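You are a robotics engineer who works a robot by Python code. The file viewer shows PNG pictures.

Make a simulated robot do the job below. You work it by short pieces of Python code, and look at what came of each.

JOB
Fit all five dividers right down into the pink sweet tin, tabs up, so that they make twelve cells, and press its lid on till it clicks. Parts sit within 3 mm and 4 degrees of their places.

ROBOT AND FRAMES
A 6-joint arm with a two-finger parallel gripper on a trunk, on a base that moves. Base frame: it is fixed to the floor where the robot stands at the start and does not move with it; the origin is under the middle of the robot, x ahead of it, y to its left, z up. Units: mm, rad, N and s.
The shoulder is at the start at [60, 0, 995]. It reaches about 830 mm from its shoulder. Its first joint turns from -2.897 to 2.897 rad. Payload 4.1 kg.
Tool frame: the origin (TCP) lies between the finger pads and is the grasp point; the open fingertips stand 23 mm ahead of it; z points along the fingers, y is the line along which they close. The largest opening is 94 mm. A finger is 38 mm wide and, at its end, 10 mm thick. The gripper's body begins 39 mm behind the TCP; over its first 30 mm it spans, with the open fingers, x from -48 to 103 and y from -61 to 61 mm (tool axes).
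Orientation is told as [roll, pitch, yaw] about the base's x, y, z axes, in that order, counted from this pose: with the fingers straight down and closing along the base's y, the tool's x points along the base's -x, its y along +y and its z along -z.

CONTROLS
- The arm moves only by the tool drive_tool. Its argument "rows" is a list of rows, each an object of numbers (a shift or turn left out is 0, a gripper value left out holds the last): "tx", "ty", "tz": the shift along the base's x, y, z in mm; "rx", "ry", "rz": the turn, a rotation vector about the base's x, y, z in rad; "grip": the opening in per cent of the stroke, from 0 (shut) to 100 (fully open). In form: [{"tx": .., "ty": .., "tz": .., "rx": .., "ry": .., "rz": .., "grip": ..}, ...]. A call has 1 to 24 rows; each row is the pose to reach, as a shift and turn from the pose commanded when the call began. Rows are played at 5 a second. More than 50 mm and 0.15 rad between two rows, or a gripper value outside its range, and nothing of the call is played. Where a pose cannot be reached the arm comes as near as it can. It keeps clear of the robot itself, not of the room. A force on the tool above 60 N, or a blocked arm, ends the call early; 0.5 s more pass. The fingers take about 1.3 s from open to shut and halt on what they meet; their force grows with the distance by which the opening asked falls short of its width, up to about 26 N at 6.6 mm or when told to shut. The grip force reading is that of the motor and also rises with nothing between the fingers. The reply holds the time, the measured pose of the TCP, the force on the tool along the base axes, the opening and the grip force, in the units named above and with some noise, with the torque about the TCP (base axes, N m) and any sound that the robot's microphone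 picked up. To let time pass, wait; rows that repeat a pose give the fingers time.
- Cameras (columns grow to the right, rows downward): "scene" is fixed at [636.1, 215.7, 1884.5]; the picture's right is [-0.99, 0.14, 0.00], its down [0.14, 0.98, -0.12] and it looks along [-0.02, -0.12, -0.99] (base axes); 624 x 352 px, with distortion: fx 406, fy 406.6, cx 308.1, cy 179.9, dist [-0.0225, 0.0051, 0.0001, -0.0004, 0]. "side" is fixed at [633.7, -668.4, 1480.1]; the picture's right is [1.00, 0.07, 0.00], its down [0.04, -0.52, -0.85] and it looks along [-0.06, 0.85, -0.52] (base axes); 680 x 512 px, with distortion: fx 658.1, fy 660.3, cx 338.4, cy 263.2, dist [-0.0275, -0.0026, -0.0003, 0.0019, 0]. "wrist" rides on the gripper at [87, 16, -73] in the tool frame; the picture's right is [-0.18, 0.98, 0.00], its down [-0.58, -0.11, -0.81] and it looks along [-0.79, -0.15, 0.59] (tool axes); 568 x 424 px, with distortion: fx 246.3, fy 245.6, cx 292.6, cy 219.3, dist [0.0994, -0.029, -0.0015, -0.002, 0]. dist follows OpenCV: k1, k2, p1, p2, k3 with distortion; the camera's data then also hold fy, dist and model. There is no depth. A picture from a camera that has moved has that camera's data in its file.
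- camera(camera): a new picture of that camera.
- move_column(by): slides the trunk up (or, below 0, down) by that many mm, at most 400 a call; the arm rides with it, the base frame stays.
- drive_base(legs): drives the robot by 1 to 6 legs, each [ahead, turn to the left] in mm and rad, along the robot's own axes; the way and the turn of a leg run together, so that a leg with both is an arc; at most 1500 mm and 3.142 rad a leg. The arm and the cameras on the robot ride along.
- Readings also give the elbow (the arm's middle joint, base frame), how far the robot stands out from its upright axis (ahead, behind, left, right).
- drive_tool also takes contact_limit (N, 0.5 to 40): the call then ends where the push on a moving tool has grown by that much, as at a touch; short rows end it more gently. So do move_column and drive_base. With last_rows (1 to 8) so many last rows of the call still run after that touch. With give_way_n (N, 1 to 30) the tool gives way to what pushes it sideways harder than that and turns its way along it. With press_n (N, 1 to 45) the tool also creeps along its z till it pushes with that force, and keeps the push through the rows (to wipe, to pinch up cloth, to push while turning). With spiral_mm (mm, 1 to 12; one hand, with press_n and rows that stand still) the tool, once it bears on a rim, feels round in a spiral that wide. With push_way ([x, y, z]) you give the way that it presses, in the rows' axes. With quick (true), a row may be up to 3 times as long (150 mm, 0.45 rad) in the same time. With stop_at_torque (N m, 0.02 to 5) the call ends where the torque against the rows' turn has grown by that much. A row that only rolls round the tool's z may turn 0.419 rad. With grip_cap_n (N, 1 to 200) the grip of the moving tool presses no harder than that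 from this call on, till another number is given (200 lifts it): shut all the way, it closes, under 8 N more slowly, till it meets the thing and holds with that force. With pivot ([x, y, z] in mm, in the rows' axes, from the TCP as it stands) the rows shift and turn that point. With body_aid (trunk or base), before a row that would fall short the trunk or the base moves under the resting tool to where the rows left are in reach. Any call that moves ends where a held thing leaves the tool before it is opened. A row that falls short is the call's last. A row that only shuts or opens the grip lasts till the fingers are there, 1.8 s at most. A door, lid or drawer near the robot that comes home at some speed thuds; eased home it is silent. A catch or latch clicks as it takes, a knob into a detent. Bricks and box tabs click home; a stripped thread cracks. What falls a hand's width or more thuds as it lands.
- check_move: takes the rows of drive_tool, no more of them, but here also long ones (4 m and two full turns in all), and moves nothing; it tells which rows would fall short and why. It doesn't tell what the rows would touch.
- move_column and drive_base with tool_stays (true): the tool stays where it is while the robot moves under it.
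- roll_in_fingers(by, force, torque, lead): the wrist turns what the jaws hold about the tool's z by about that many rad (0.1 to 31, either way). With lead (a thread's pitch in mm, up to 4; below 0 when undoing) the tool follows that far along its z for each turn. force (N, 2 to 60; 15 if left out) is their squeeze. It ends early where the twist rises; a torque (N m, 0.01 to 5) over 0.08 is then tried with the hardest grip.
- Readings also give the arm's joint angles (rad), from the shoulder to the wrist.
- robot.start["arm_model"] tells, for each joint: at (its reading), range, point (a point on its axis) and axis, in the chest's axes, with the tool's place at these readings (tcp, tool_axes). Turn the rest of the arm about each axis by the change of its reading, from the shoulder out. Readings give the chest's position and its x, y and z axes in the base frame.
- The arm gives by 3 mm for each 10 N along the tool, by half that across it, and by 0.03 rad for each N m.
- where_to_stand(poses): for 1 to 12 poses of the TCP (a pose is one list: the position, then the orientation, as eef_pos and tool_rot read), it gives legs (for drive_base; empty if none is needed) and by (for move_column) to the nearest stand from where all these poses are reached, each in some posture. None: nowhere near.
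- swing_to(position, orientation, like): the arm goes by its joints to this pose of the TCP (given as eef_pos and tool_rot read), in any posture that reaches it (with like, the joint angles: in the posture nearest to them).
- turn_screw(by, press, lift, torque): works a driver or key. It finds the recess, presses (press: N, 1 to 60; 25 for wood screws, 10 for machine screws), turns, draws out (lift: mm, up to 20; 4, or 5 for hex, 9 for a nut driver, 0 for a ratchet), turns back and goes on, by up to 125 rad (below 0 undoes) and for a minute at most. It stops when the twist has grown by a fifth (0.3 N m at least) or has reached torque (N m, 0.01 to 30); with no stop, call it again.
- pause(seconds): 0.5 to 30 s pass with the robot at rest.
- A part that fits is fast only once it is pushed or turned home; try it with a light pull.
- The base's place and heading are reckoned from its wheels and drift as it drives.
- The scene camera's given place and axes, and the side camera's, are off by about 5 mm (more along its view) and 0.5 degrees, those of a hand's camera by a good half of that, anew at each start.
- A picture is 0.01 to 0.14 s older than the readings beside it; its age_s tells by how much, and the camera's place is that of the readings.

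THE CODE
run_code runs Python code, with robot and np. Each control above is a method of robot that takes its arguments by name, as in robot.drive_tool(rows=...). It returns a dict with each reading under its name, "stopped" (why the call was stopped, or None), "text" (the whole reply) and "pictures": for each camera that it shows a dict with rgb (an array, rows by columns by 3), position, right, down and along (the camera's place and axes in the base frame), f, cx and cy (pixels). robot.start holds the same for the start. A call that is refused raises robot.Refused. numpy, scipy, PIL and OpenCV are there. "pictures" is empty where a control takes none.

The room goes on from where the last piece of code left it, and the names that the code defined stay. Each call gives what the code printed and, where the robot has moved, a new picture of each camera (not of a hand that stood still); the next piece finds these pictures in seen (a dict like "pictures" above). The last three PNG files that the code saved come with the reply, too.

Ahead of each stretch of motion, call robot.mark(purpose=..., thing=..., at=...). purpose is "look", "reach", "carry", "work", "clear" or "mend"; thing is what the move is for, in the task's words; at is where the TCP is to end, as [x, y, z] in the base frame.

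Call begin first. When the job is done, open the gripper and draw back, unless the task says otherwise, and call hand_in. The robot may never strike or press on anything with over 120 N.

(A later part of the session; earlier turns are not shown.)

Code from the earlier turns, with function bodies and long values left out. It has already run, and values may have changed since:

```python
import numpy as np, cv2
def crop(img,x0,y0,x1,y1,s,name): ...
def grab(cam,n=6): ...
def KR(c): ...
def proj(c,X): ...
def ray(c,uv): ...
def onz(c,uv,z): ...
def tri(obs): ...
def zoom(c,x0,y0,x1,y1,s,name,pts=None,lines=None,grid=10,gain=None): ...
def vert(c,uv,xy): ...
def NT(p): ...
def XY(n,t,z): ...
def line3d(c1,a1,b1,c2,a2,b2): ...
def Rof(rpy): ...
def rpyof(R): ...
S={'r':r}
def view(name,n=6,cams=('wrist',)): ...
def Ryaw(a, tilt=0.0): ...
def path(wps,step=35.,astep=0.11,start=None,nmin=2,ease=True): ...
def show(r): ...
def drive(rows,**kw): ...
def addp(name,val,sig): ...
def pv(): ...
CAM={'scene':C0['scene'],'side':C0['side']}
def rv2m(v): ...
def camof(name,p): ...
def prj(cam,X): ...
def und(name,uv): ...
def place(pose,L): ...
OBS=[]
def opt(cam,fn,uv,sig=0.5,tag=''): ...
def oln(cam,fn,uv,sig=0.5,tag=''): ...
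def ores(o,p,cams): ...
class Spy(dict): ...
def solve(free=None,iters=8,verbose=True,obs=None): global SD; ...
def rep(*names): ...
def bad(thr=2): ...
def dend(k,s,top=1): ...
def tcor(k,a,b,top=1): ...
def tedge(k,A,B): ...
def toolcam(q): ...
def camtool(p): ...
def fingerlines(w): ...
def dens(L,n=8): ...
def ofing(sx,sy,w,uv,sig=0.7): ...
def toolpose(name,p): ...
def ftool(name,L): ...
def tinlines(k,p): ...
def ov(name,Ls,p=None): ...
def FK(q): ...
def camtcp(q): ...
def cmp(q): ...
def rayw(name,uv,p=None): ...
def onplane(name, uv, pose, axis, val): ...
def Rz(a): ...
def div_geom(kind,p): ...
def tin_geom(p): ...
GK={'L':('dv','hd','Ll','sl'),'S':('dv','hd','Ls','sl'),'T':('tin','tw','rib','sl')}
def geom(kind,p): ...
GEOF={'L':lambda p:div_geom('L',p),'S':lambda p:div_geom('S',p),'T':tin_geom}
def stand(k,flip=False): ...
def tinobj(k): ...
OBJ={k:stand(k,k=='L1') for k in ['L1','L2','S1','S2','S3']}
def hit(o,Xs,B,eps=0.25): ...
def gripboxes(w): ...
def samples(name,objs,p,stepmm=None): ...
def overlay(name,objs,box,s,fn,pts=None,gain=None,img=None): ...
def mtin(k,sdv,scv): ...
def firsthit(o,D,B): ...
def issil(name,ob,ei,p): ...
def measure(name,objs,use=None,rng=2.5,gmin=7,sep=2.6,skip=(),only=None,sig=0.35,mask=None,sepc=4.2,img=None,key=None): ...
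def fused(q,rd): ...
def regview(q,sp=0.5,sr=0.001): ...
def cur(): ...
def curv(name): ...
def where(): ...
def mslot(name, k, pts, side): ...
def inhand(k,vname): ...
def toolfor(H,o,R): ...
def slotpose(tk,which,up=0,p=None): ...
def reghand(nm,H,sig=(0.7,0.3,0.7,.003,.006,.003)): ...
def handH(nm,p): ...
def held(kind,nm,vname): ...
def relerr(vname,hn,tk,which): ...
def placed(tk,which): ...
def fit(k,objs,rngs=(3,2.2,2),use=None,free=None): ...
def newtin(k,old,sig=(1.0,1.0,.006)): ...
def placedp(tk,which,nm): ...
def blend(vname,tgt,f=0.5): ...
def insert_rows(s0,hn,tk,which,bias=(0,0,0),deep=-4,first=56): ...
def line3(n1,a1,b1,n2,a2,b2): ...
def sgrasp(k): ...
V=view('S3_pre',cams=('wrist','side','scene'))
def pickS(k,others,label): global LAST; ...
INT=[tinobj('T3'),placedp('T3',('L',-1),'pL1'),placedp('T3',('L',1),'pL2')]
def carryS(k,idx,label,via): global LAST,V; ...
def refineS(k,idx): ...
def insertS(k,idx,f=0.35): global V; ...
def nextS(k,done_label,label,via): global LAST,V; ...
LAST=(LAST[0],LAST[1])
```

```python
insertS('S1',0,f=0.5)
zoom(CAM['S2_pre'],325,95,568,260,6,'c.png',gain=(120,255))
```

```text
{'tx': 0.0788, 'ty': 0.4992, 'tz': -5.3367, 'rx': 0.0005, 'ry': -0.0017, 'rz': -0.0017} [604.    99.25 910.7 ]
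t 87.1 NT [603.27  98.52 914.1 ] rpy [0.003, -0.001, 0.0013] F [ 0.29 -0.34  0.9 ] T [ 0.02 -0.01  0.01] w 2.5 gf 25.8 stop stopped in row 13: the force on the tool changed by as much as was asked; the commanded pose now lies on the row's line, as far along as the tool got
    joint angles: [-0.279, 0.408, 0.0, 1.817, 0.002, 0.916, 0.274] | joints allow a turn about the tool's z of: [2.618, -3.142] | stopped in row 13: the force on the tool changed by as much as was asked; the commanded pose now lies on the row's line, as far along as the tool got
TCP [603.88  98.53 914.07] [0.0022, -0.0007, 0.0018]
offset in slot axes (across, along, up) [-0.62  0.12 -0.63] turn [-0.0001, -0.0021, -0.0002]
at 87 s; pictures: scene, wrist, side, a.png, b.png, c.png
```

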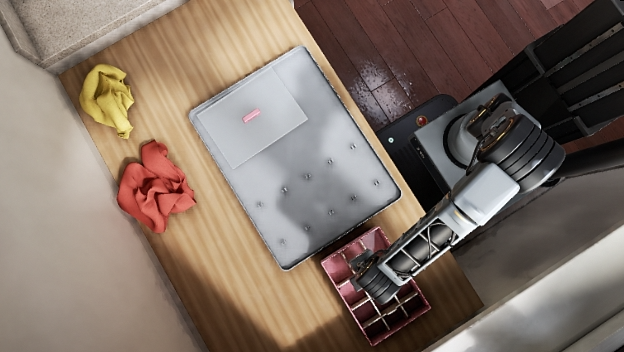

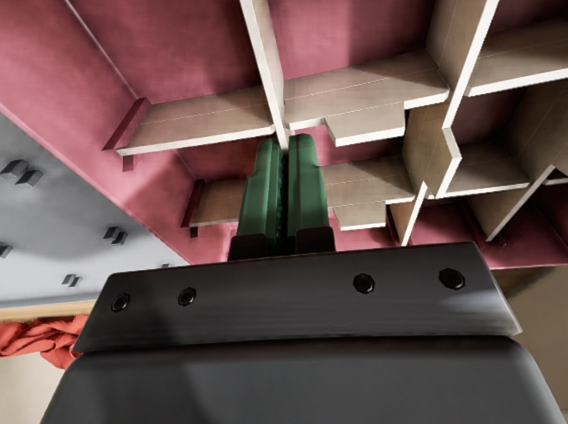

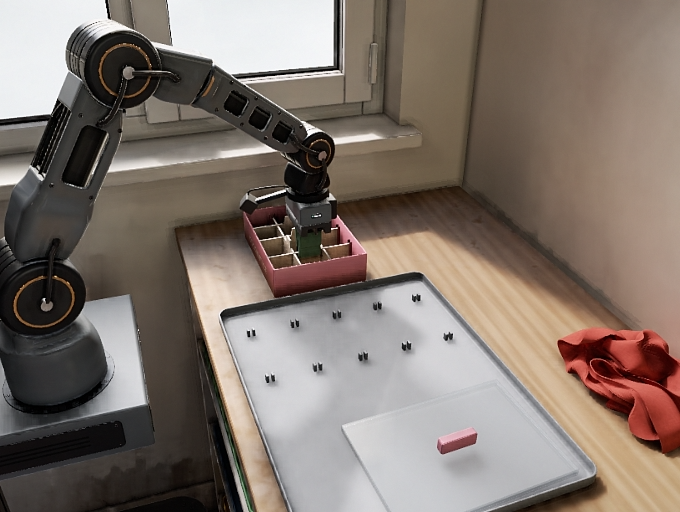

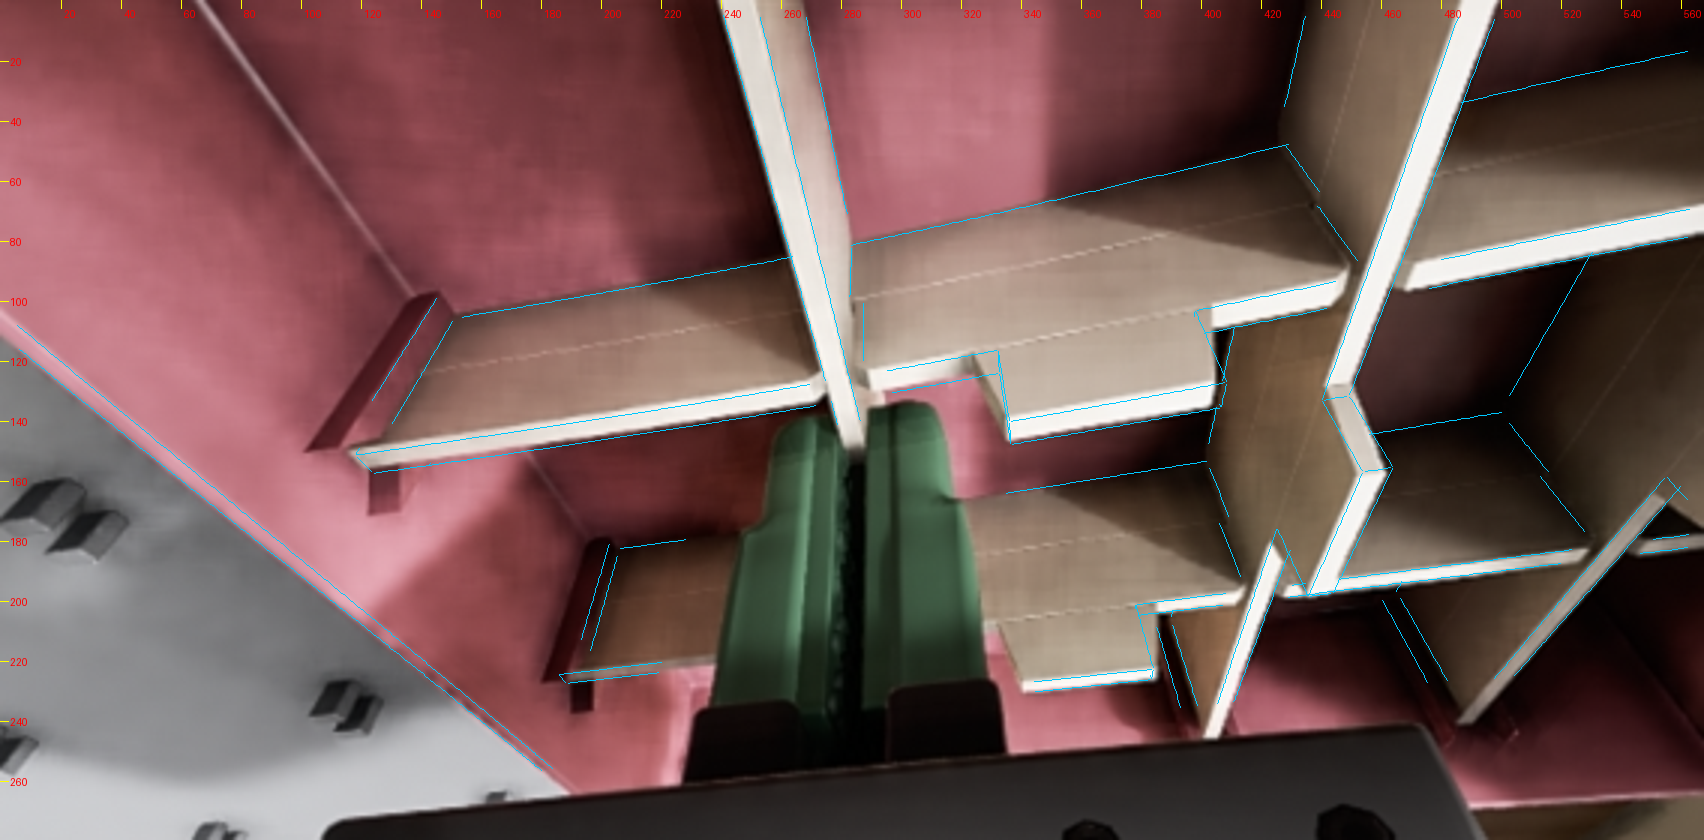

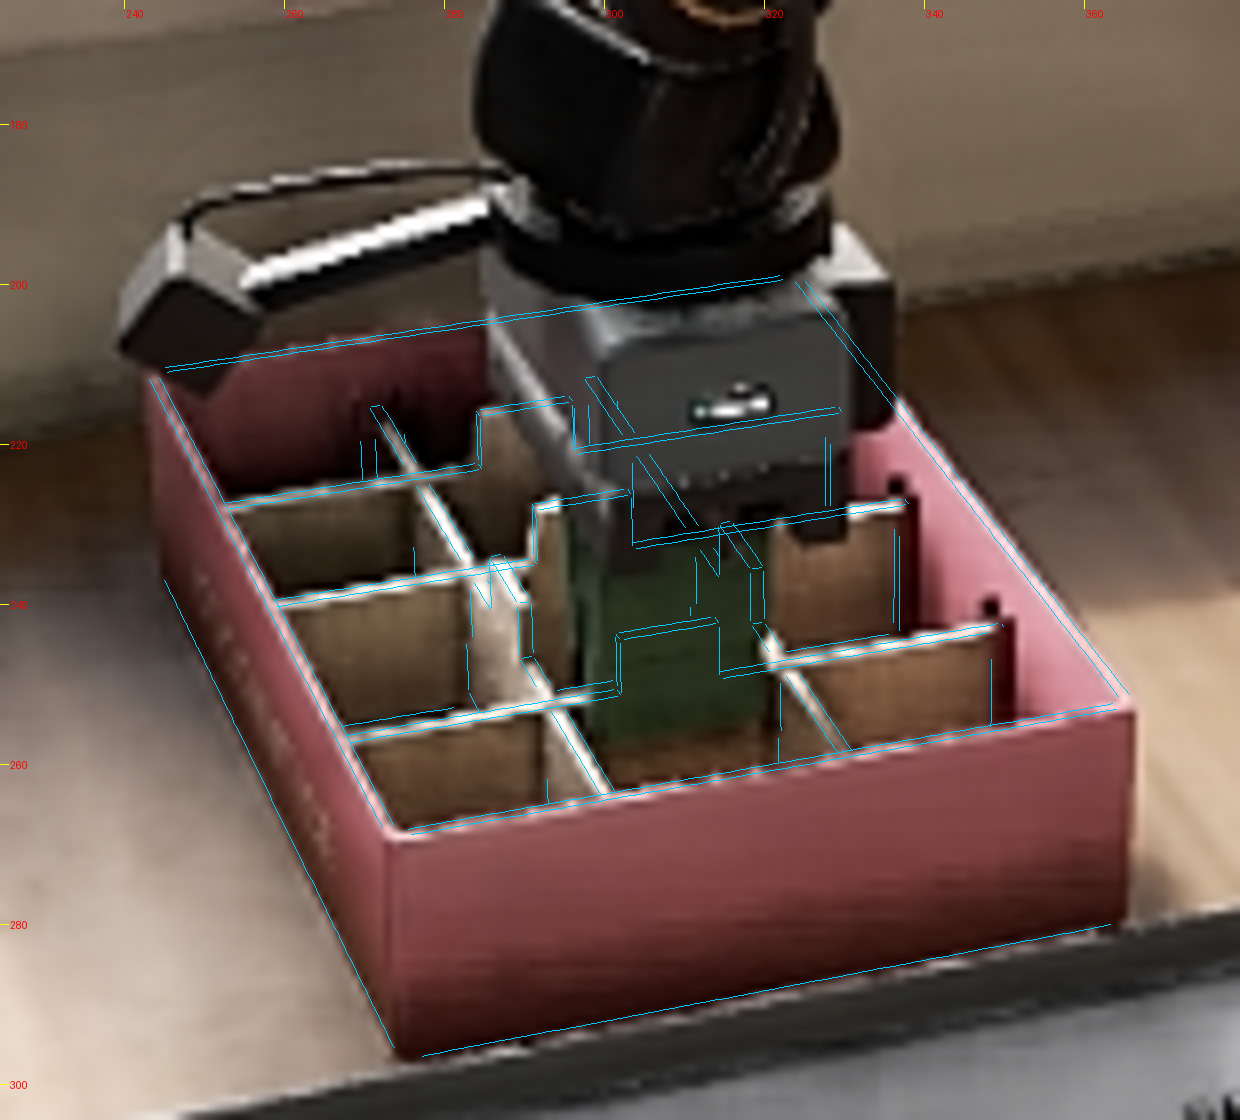

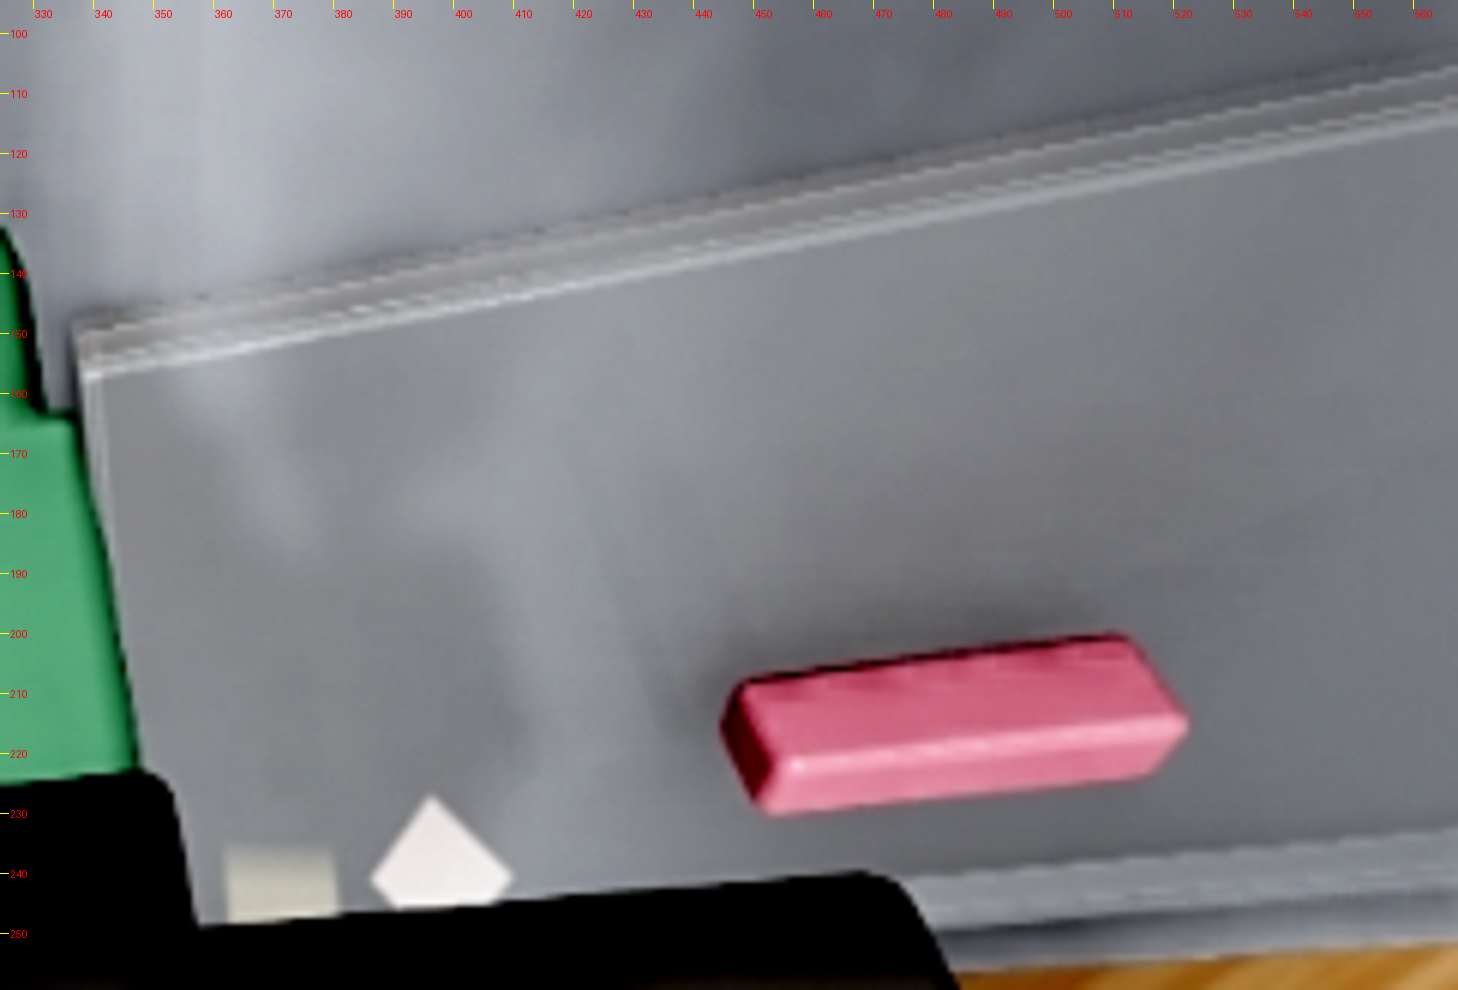

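```python
addp('D',[630,-370,0.07],[20,20,.1]); addp('lid',[230,170,9],[5,5,3]); addp('hdl',[48,12,16],[4,2,3]); addp('hoff',[0,0],1.0)
def lid_geom(p):
    a,b,h=p['lid'][0]/2,p['lid'][1]/2,p['lid'][2]; l,w,hh=p['hdl'][0]/2,p['hdl'][1]/2,p['hdl'][2]; ox,oy=p['hoff']; E=[]
    for s in(-1,1):
        for z,tg in((h,'ltop'),(0,'lbot')): E+=[(tg,[-a,s*b,z],[a,s*b,z]),(tg,[s*a,-b,z],[s*a,b,z])]
        for u in(-1,1): E.append(('lv',[s*a,u*b,0],[s*a,u*b,h])); E.append(('hv',[ox+s*l,oy+u*w,h+2],[ox+s*l,oy+u*w,h+hh-2]))
        for z in(h,h+hh): E+=[('h',[ox-l+2,oy+s*w,z],[ox+l-2,oy+s*w,z]),('h',[ox+s*l,oy-w+2,z],[ox+s*l,oy+w-2,z])]
    return E,[([ox-l,oy-w,h],[ox+l,oy+w,h+hh])]
GEOF['D']=lid_geom; GK['D']=('lid','hdl','hoff'); OBJ['D']=stand('D')
def lc(a,b,top=1,ob=None):
    def f(p):
        o,R=(ob or OBJ['D'])[1](p); return o+R@np.array([a*p['lid'][0]/2,b*p['lid'][1]/2,top*p['lid'][2]])
    return f
def le(A,B,ob=None): return lambda p: np.array([lc(*A,ob=ob)(p),lc(*B,ob=ob)(p)])
for (a,b),uv in{(1,-1):(196.1,114.9),(-1,-1):(271.4,66.6),(-1,1):(307.4,118),(1,1):(233,168.9)}.items(): opt('scene',lc(a,b),uv,0.6,'lid')
for (a,b,t),uv in{(-1,1,1):(340.9,425.1),(-1,1,0):(340.9,430.8),(1,1,1):(495.5,378.1),(1,-1,1):(578.1,468.5),(1,-1,0):(577.1,474.9)}.items(): opt('side',lc(a,b,t),uv,0.7,'lid')
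for (a,b),uv in{(-1,1):(143.1,16.5),(-1,-1):(22.7,53.5),(1,1):(232.1,168.1)}.items(): opt('based',lc(a,b),uv,0.7,'lid')
opt('S2_pre',lc(-1,1,0),(336.7,148.2),0.8,'lid'); oln('S2_pre',le((-1,1,0),(1,1,0)),[(400,135.8),(567.5,102.5)],0.8,'lid')
def hc(p):
    o,R=OBJ['D'][1](p); return o+R@np.array([p['hoff'][0],p['hoff'][1],p['lid'][2]+p['hdl'][2]/2])
opt('scene',hc,(251.1,115.5),0.7,'hdl'); opt('side',hc,(456.8,440.3),0.7,'hdl'); opt('based',hc,(146.2,126),0.7,'hdl'); opt('S2_pre',hc,(483,214.8),1.5,'hdl')
solve(); rep('D','lid','hdl','hoff'); 
p=pv(); cams={}
for o in OBS:
    if o['tag'] in('lid','hdl'): print(o['cam'],o['tag'],ores(o,p,cams).round(1))
overlay('S2_pre',[OBJ['D']],(325,95,568,260),6,'a.png',gain=(120,255))
overlay('side',[OBJ['D']],(330,365,610,512),5,'b.png',gain=(100,255))
overlay('S2_at',[OBJ['D']],(300,120,568,260),6,'c.png',gain=(100,255))
```

```text
rms 0.55 8129 it 5
D [643.3667, -378.3298, 0.0499] +- [0.413, 0.4229, 0.0024]
lid [232.4937, 172.0086, 9.5794] +- [0.668, 0.6738, 0.5836]
hdl [48.0, 12.0, 20.3165] +- [4.0, 2.0, 1.671]
hoff [0.1143, -0.5036] +- [0.5559, 0.5896]
scene lid [ 0.1 -0.2]
scene lid [-0.7 -0.5]
scene lid [0.2 0.5]
scene lid [-0.7 -0.1]
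side lid [-0.1 -0.1]
side lid [-0.1 -0.4]
side lid [0.1 0.9]
side lid [0.2 0.1]
side lid [-0.4 -0.7]
based lid [-1.   1.2]
based lid [-0.3 -0. ]
based lid [-0.2 -0.1]
S2_pre lid [-0.5 -0.4]
S2_pre lid [0.3 0.5]
scene hdl [ 0.  -0.2]
side hdl [-0.2  0.2]
based hdl [1.1 0.9]
S2_pre hdl [-3.6 -0.5]
at 87 s; pictures: a.png, b.png, c.png
```

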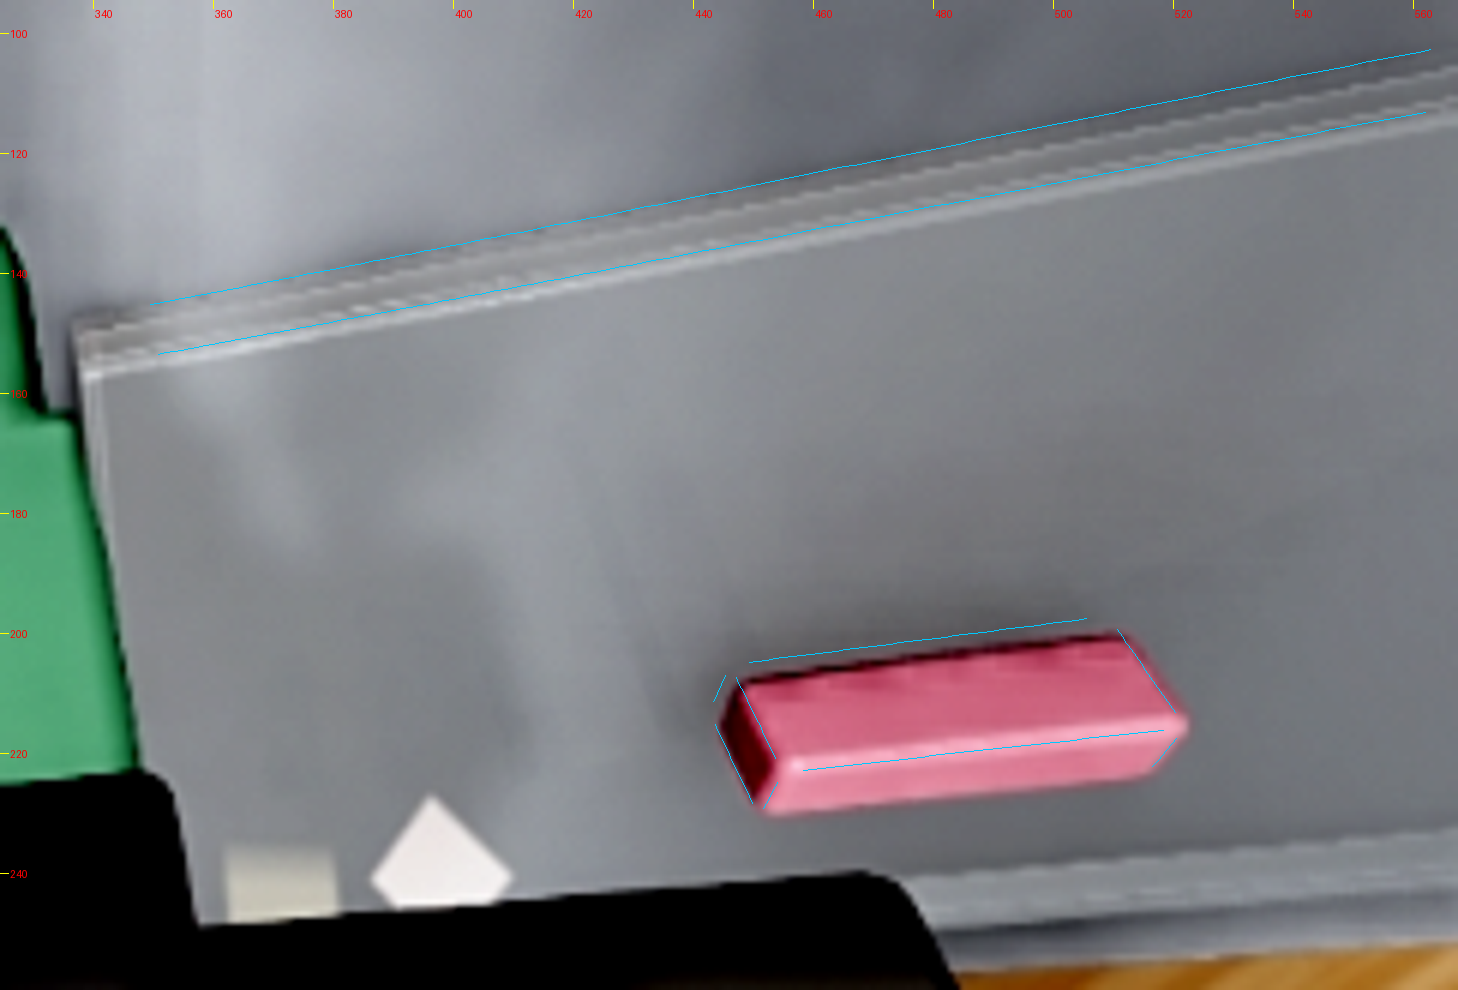

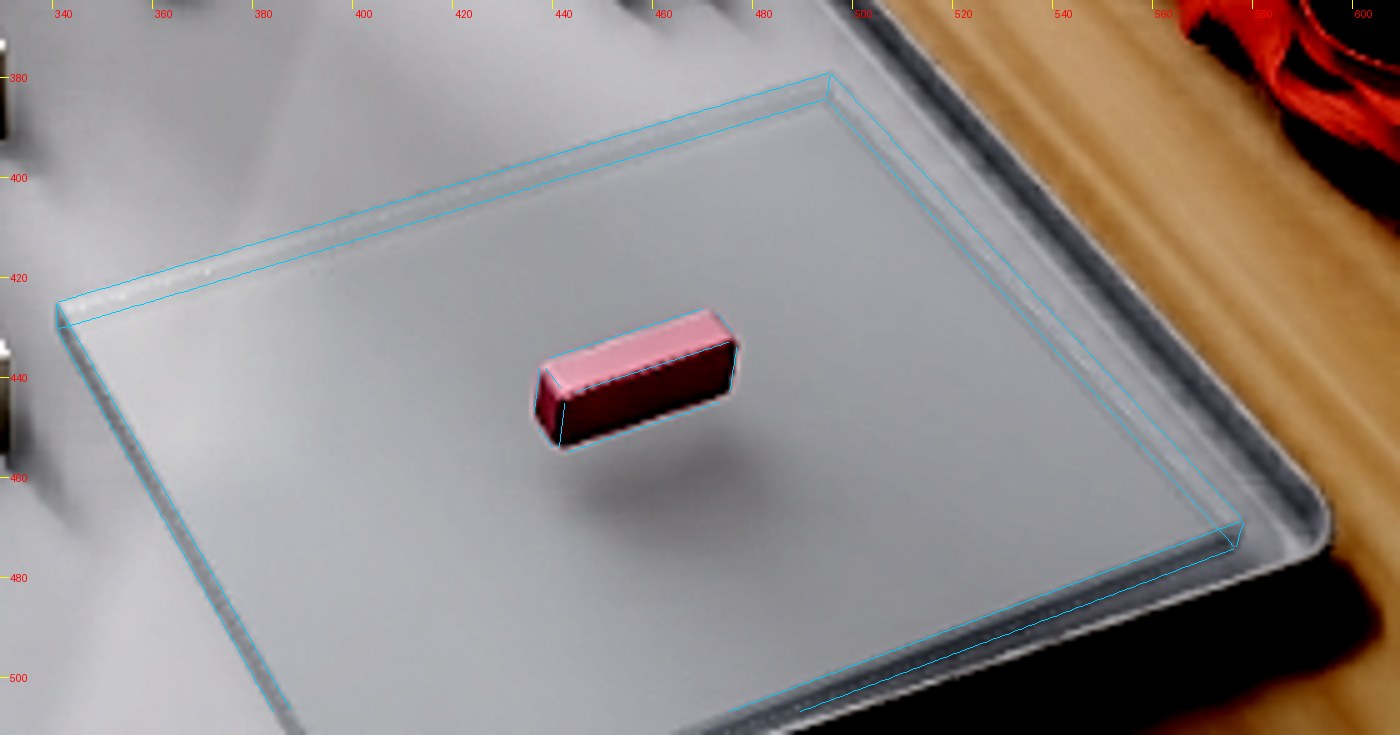

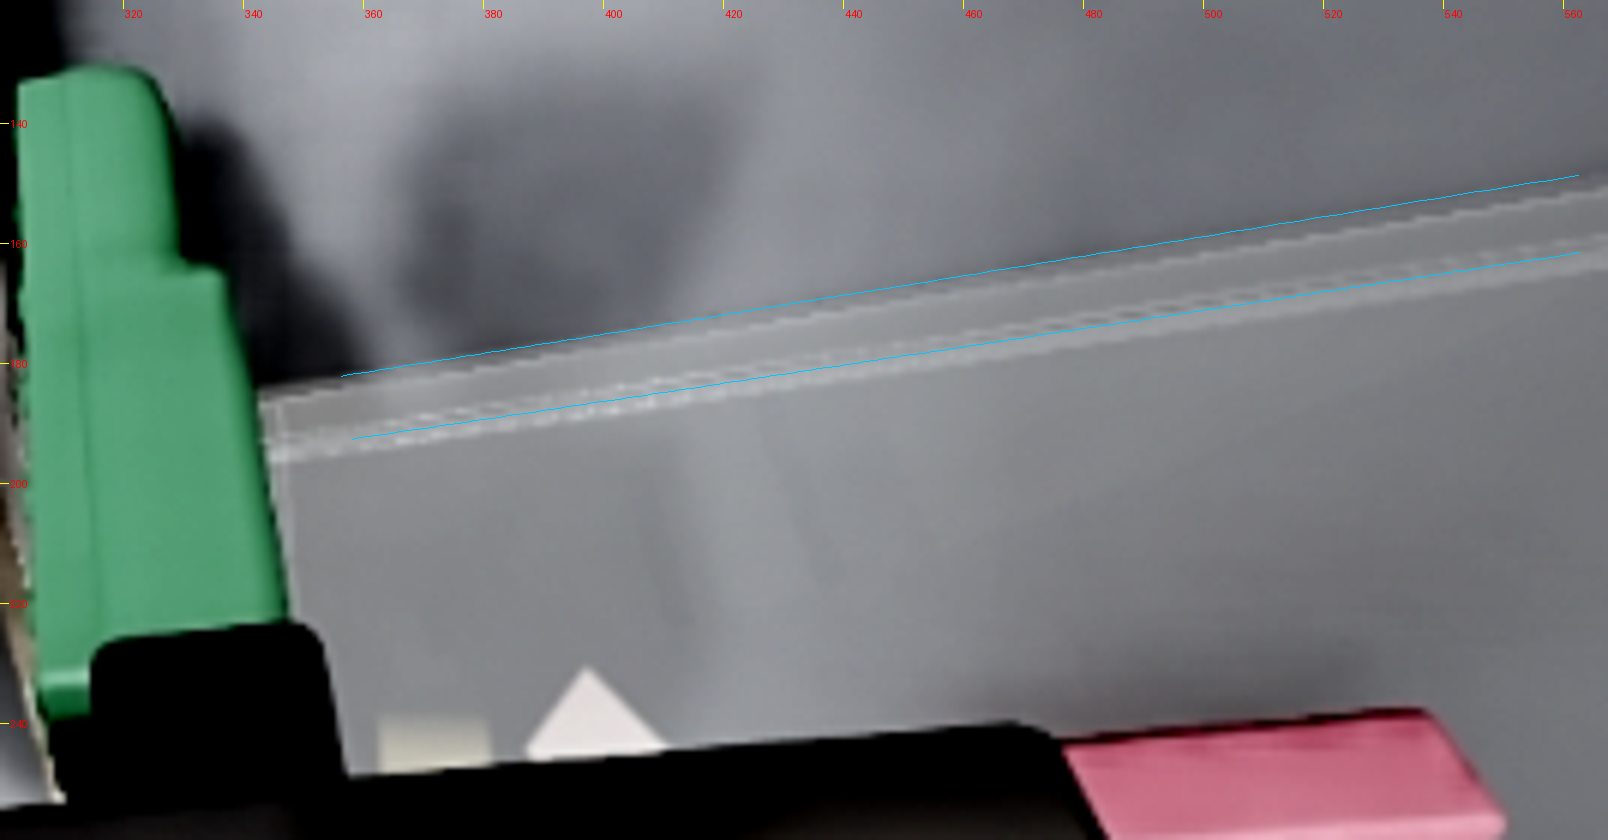

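```python
p=pv(); p0,Rc=cur()
robot.mark(purpose='clear',thing='third short divider',at=(p0+[0,0,50]).tolist())
drive([{'grip':15}])
g=place(p['D'],[0,0,900])[0]; RD=Ryaw(p['D'][2])
robot.mark(purpose='reach',thing='lid',at=XY(*g).tolist())
rows=path([(p0+[0,0,22],Rc,15),(p0+[0,0,45],Rc,15),(XY(608,55,978),Rc,34),(XY(640,-335,970),RD,34),(XY(g[0],g[1],942),RD,34)],step=40)
c=robot.check_move(rows=rows)['text']; print(len(rows),c); assert 'every row' in c
drive(rows); where(); LAST=(XY(g[0],g[1],942),RD)
V=view('D_pre',cams=('wrist','side','scene')); regview(V['wrist'])
addp('pS1',[0]*4,[.3,.6,.3,.003]); INT.append(placedp('T3',('S',0,np.pi/2),'pS1'))
overlay('D_pre',[OBJ['D']],(0,0,568,280),3,'a.png',gain=(60,255))
overlay('side',INT,(225,175,380,305),8,'b.png',img=V['side'])
zoom(V['scene'],310,215,445,352,8,'c.png',grid=0)
```

```text
t 87.8 NT [603.07  98.06 913.1 ] rpy [0.003, -0.001, 0.0013] F [-0.71 -0.13 -0.3 ] T [ 0.01 -0.   -0.01] w 14.5 gf 0.2 stop None
    mean force: [0.03, 0.2, 0.6] | joint angles: [-0.278, 0.407, 0.0, 1.82, 0.002, 0.915, 0.272] | joints allow a turn about the tool's z of: [2.618, -3.142]
16 every row is in reach
t 91.5 NT [ 641.71 -377.51  943.2 ] rpy [-0.001, -0.001, 0.0503] F [-0.41  0.07  0.  ] T [0.01 0.05 0.02] w 32.4 gf 0.1 stop None
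    joint angles: [0.646, 0.822, 0.0, 1.038, 0.002, 1.279, -0.698] | joints allow a turn about the tool's z of: [3.665, -2.269]
TCP [ 642.09 -378.29  942.99] [-0.0009, -0.0026, 0.0506]
at 91 s; pictures: scene, wrist, side, a.png, b.png, c.png
```

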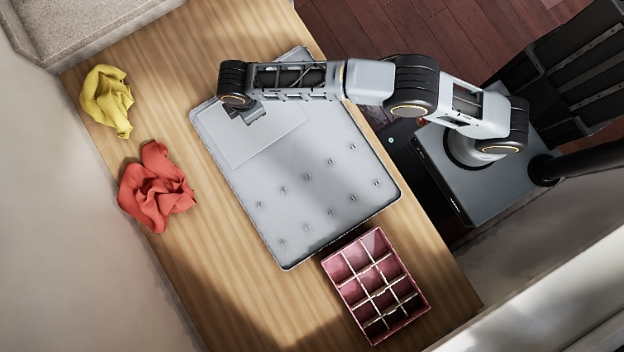

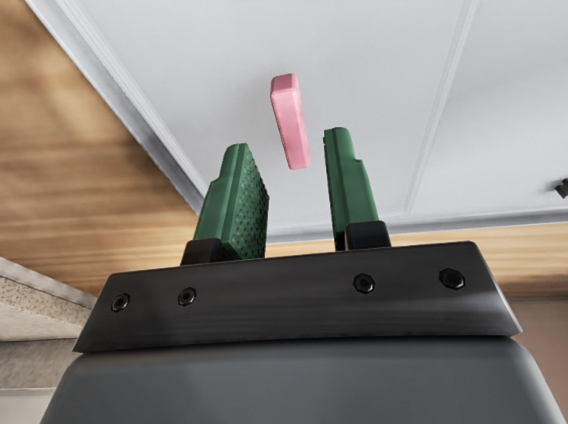

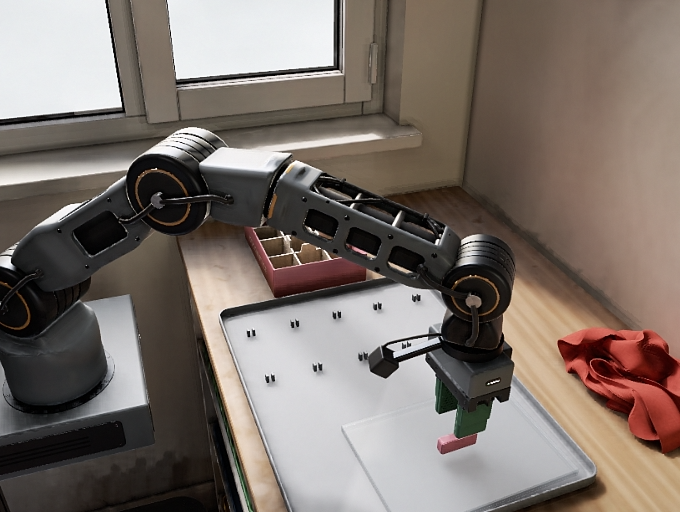

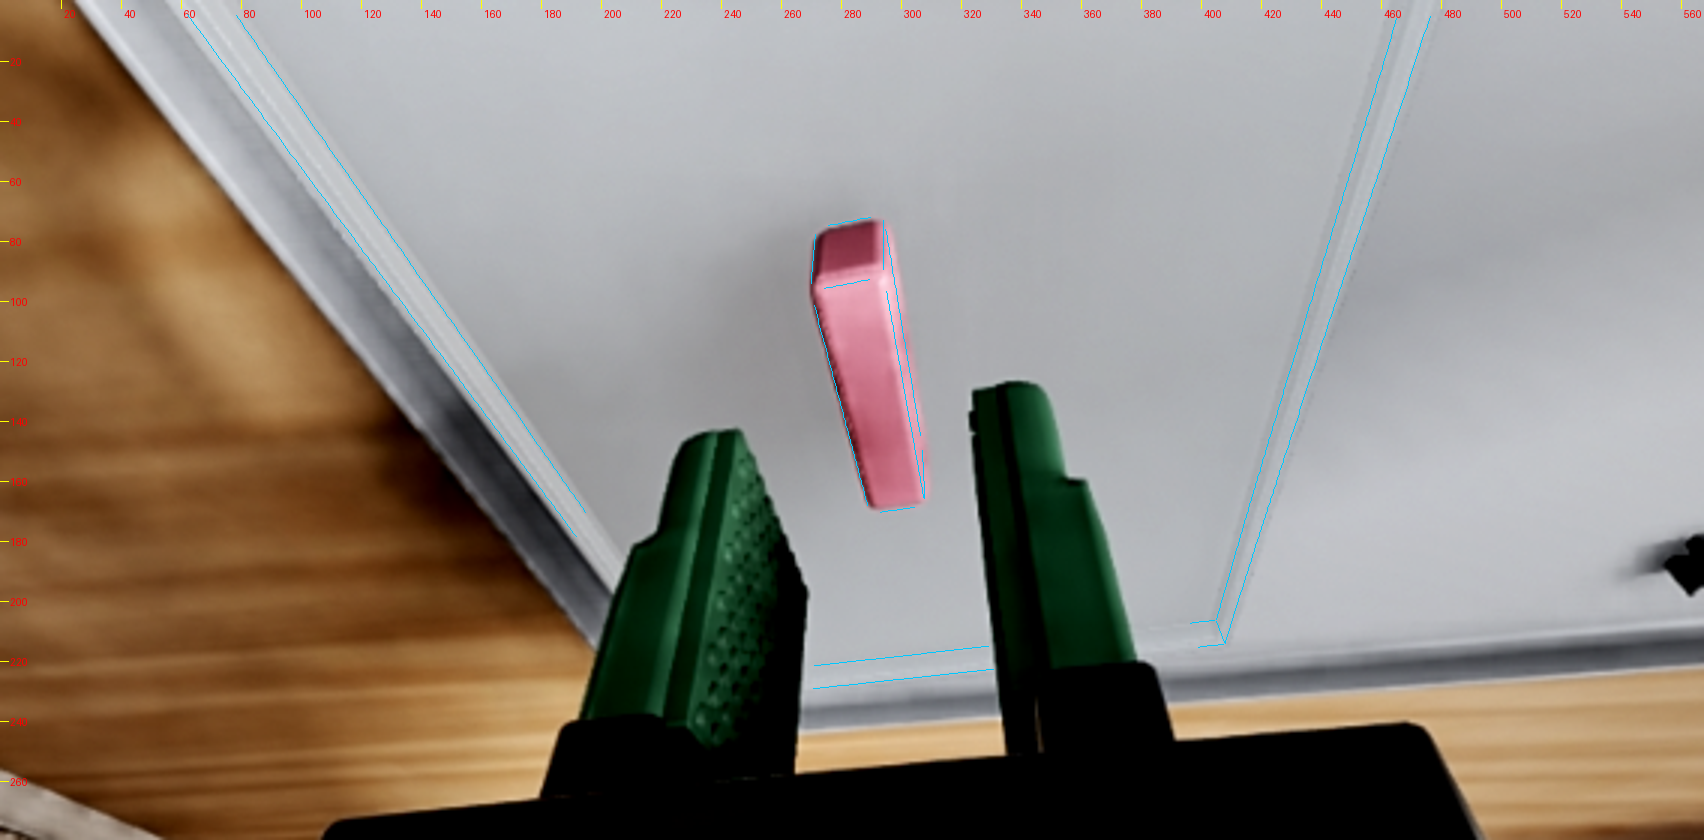

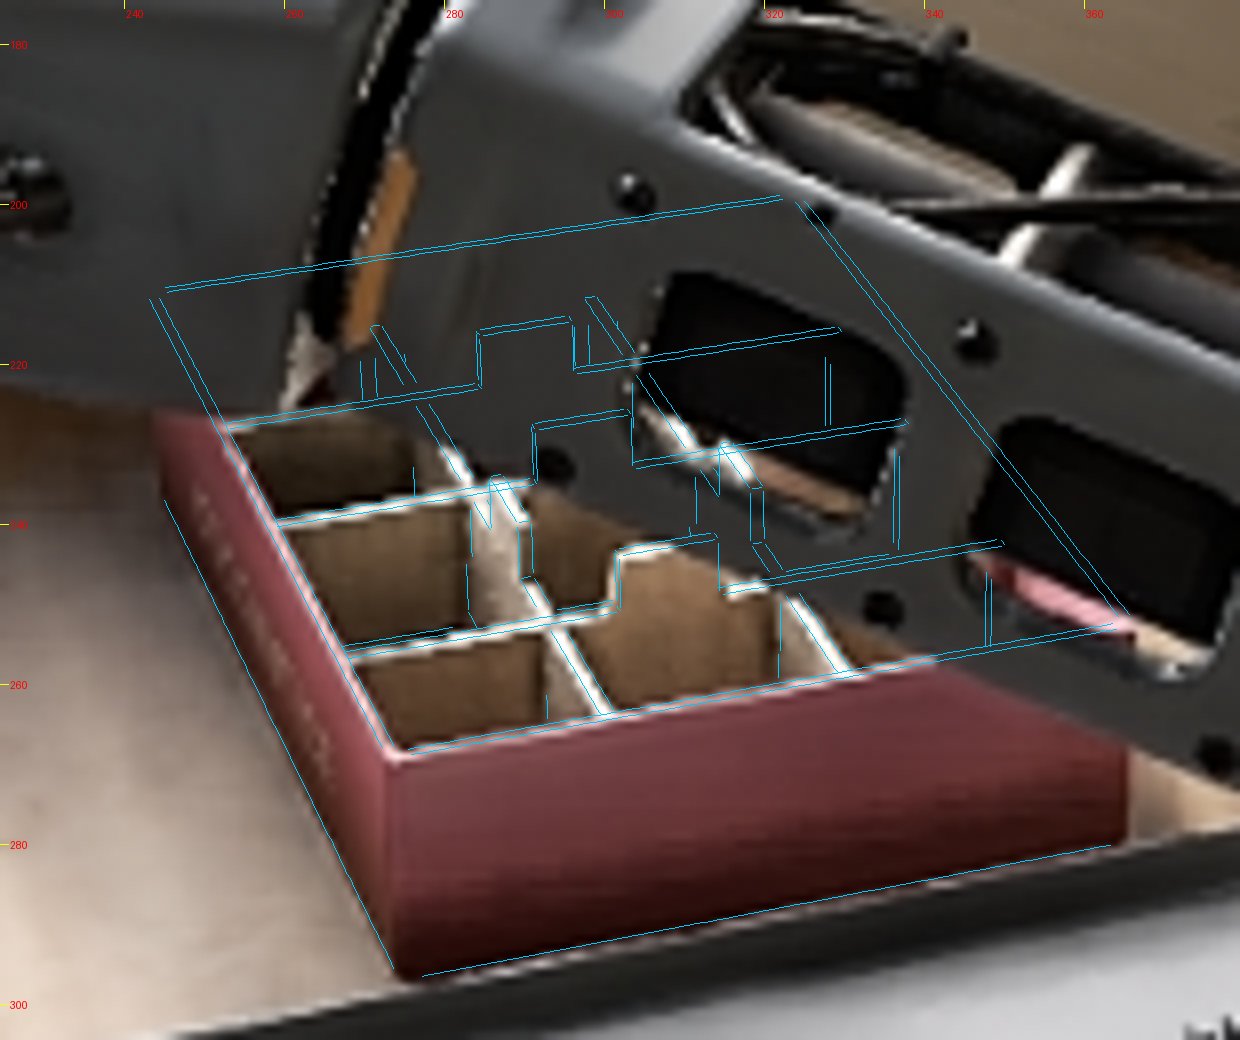

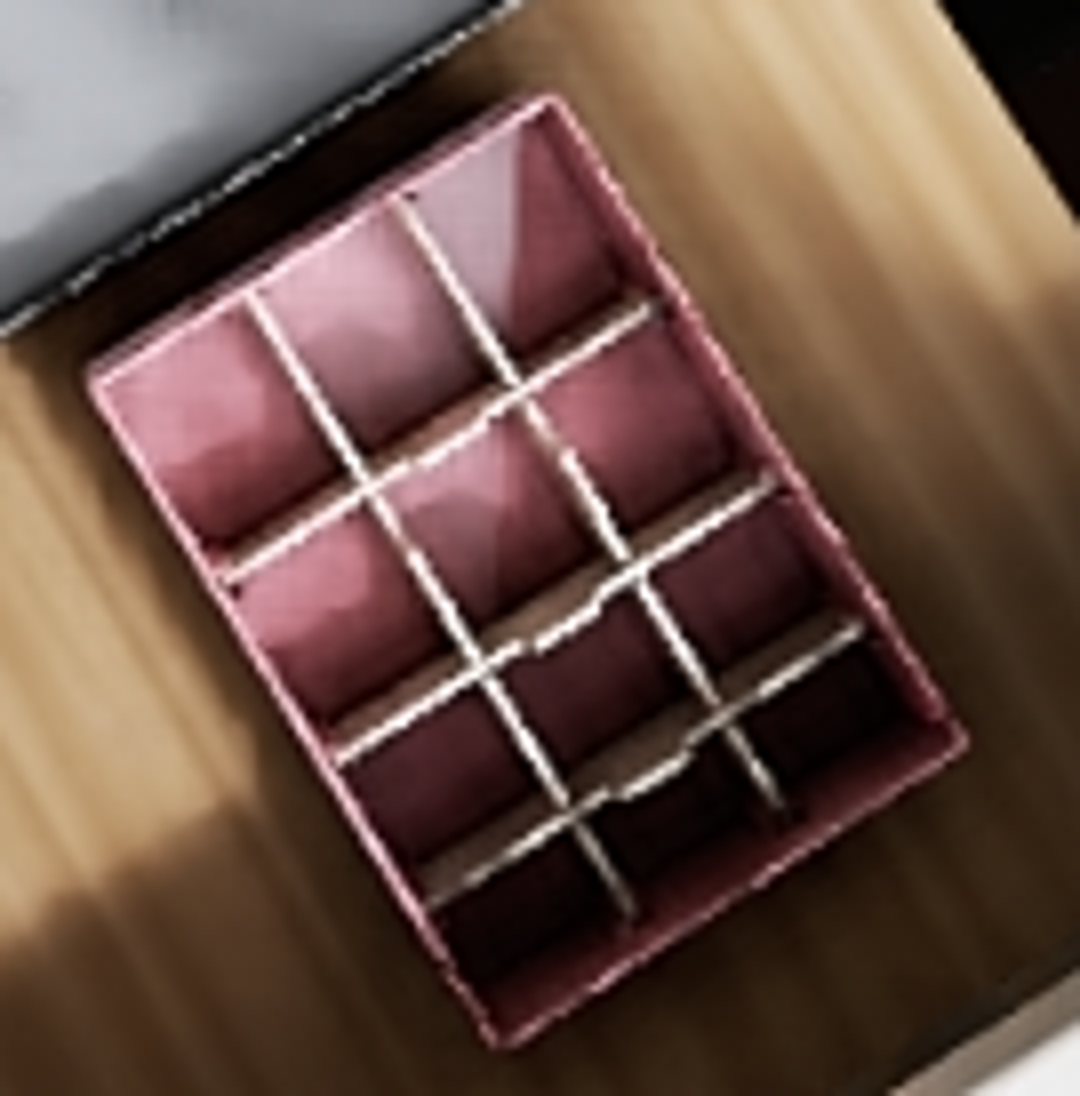

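```python
w=grab('wrist',16); CAM['D_pre']['rgb']=w['rgb']
zoom(w,40,0,210,190,7,'a.png',gain=(150,235))
zoom(w,360,0,500,235,6,'b.png',gain=(170,225))
zoom(w,250,60,340,240,7,'c.png',gain=(90,235))
```

```text
at 91 s; pictures: a.png, b.png, c.png
```

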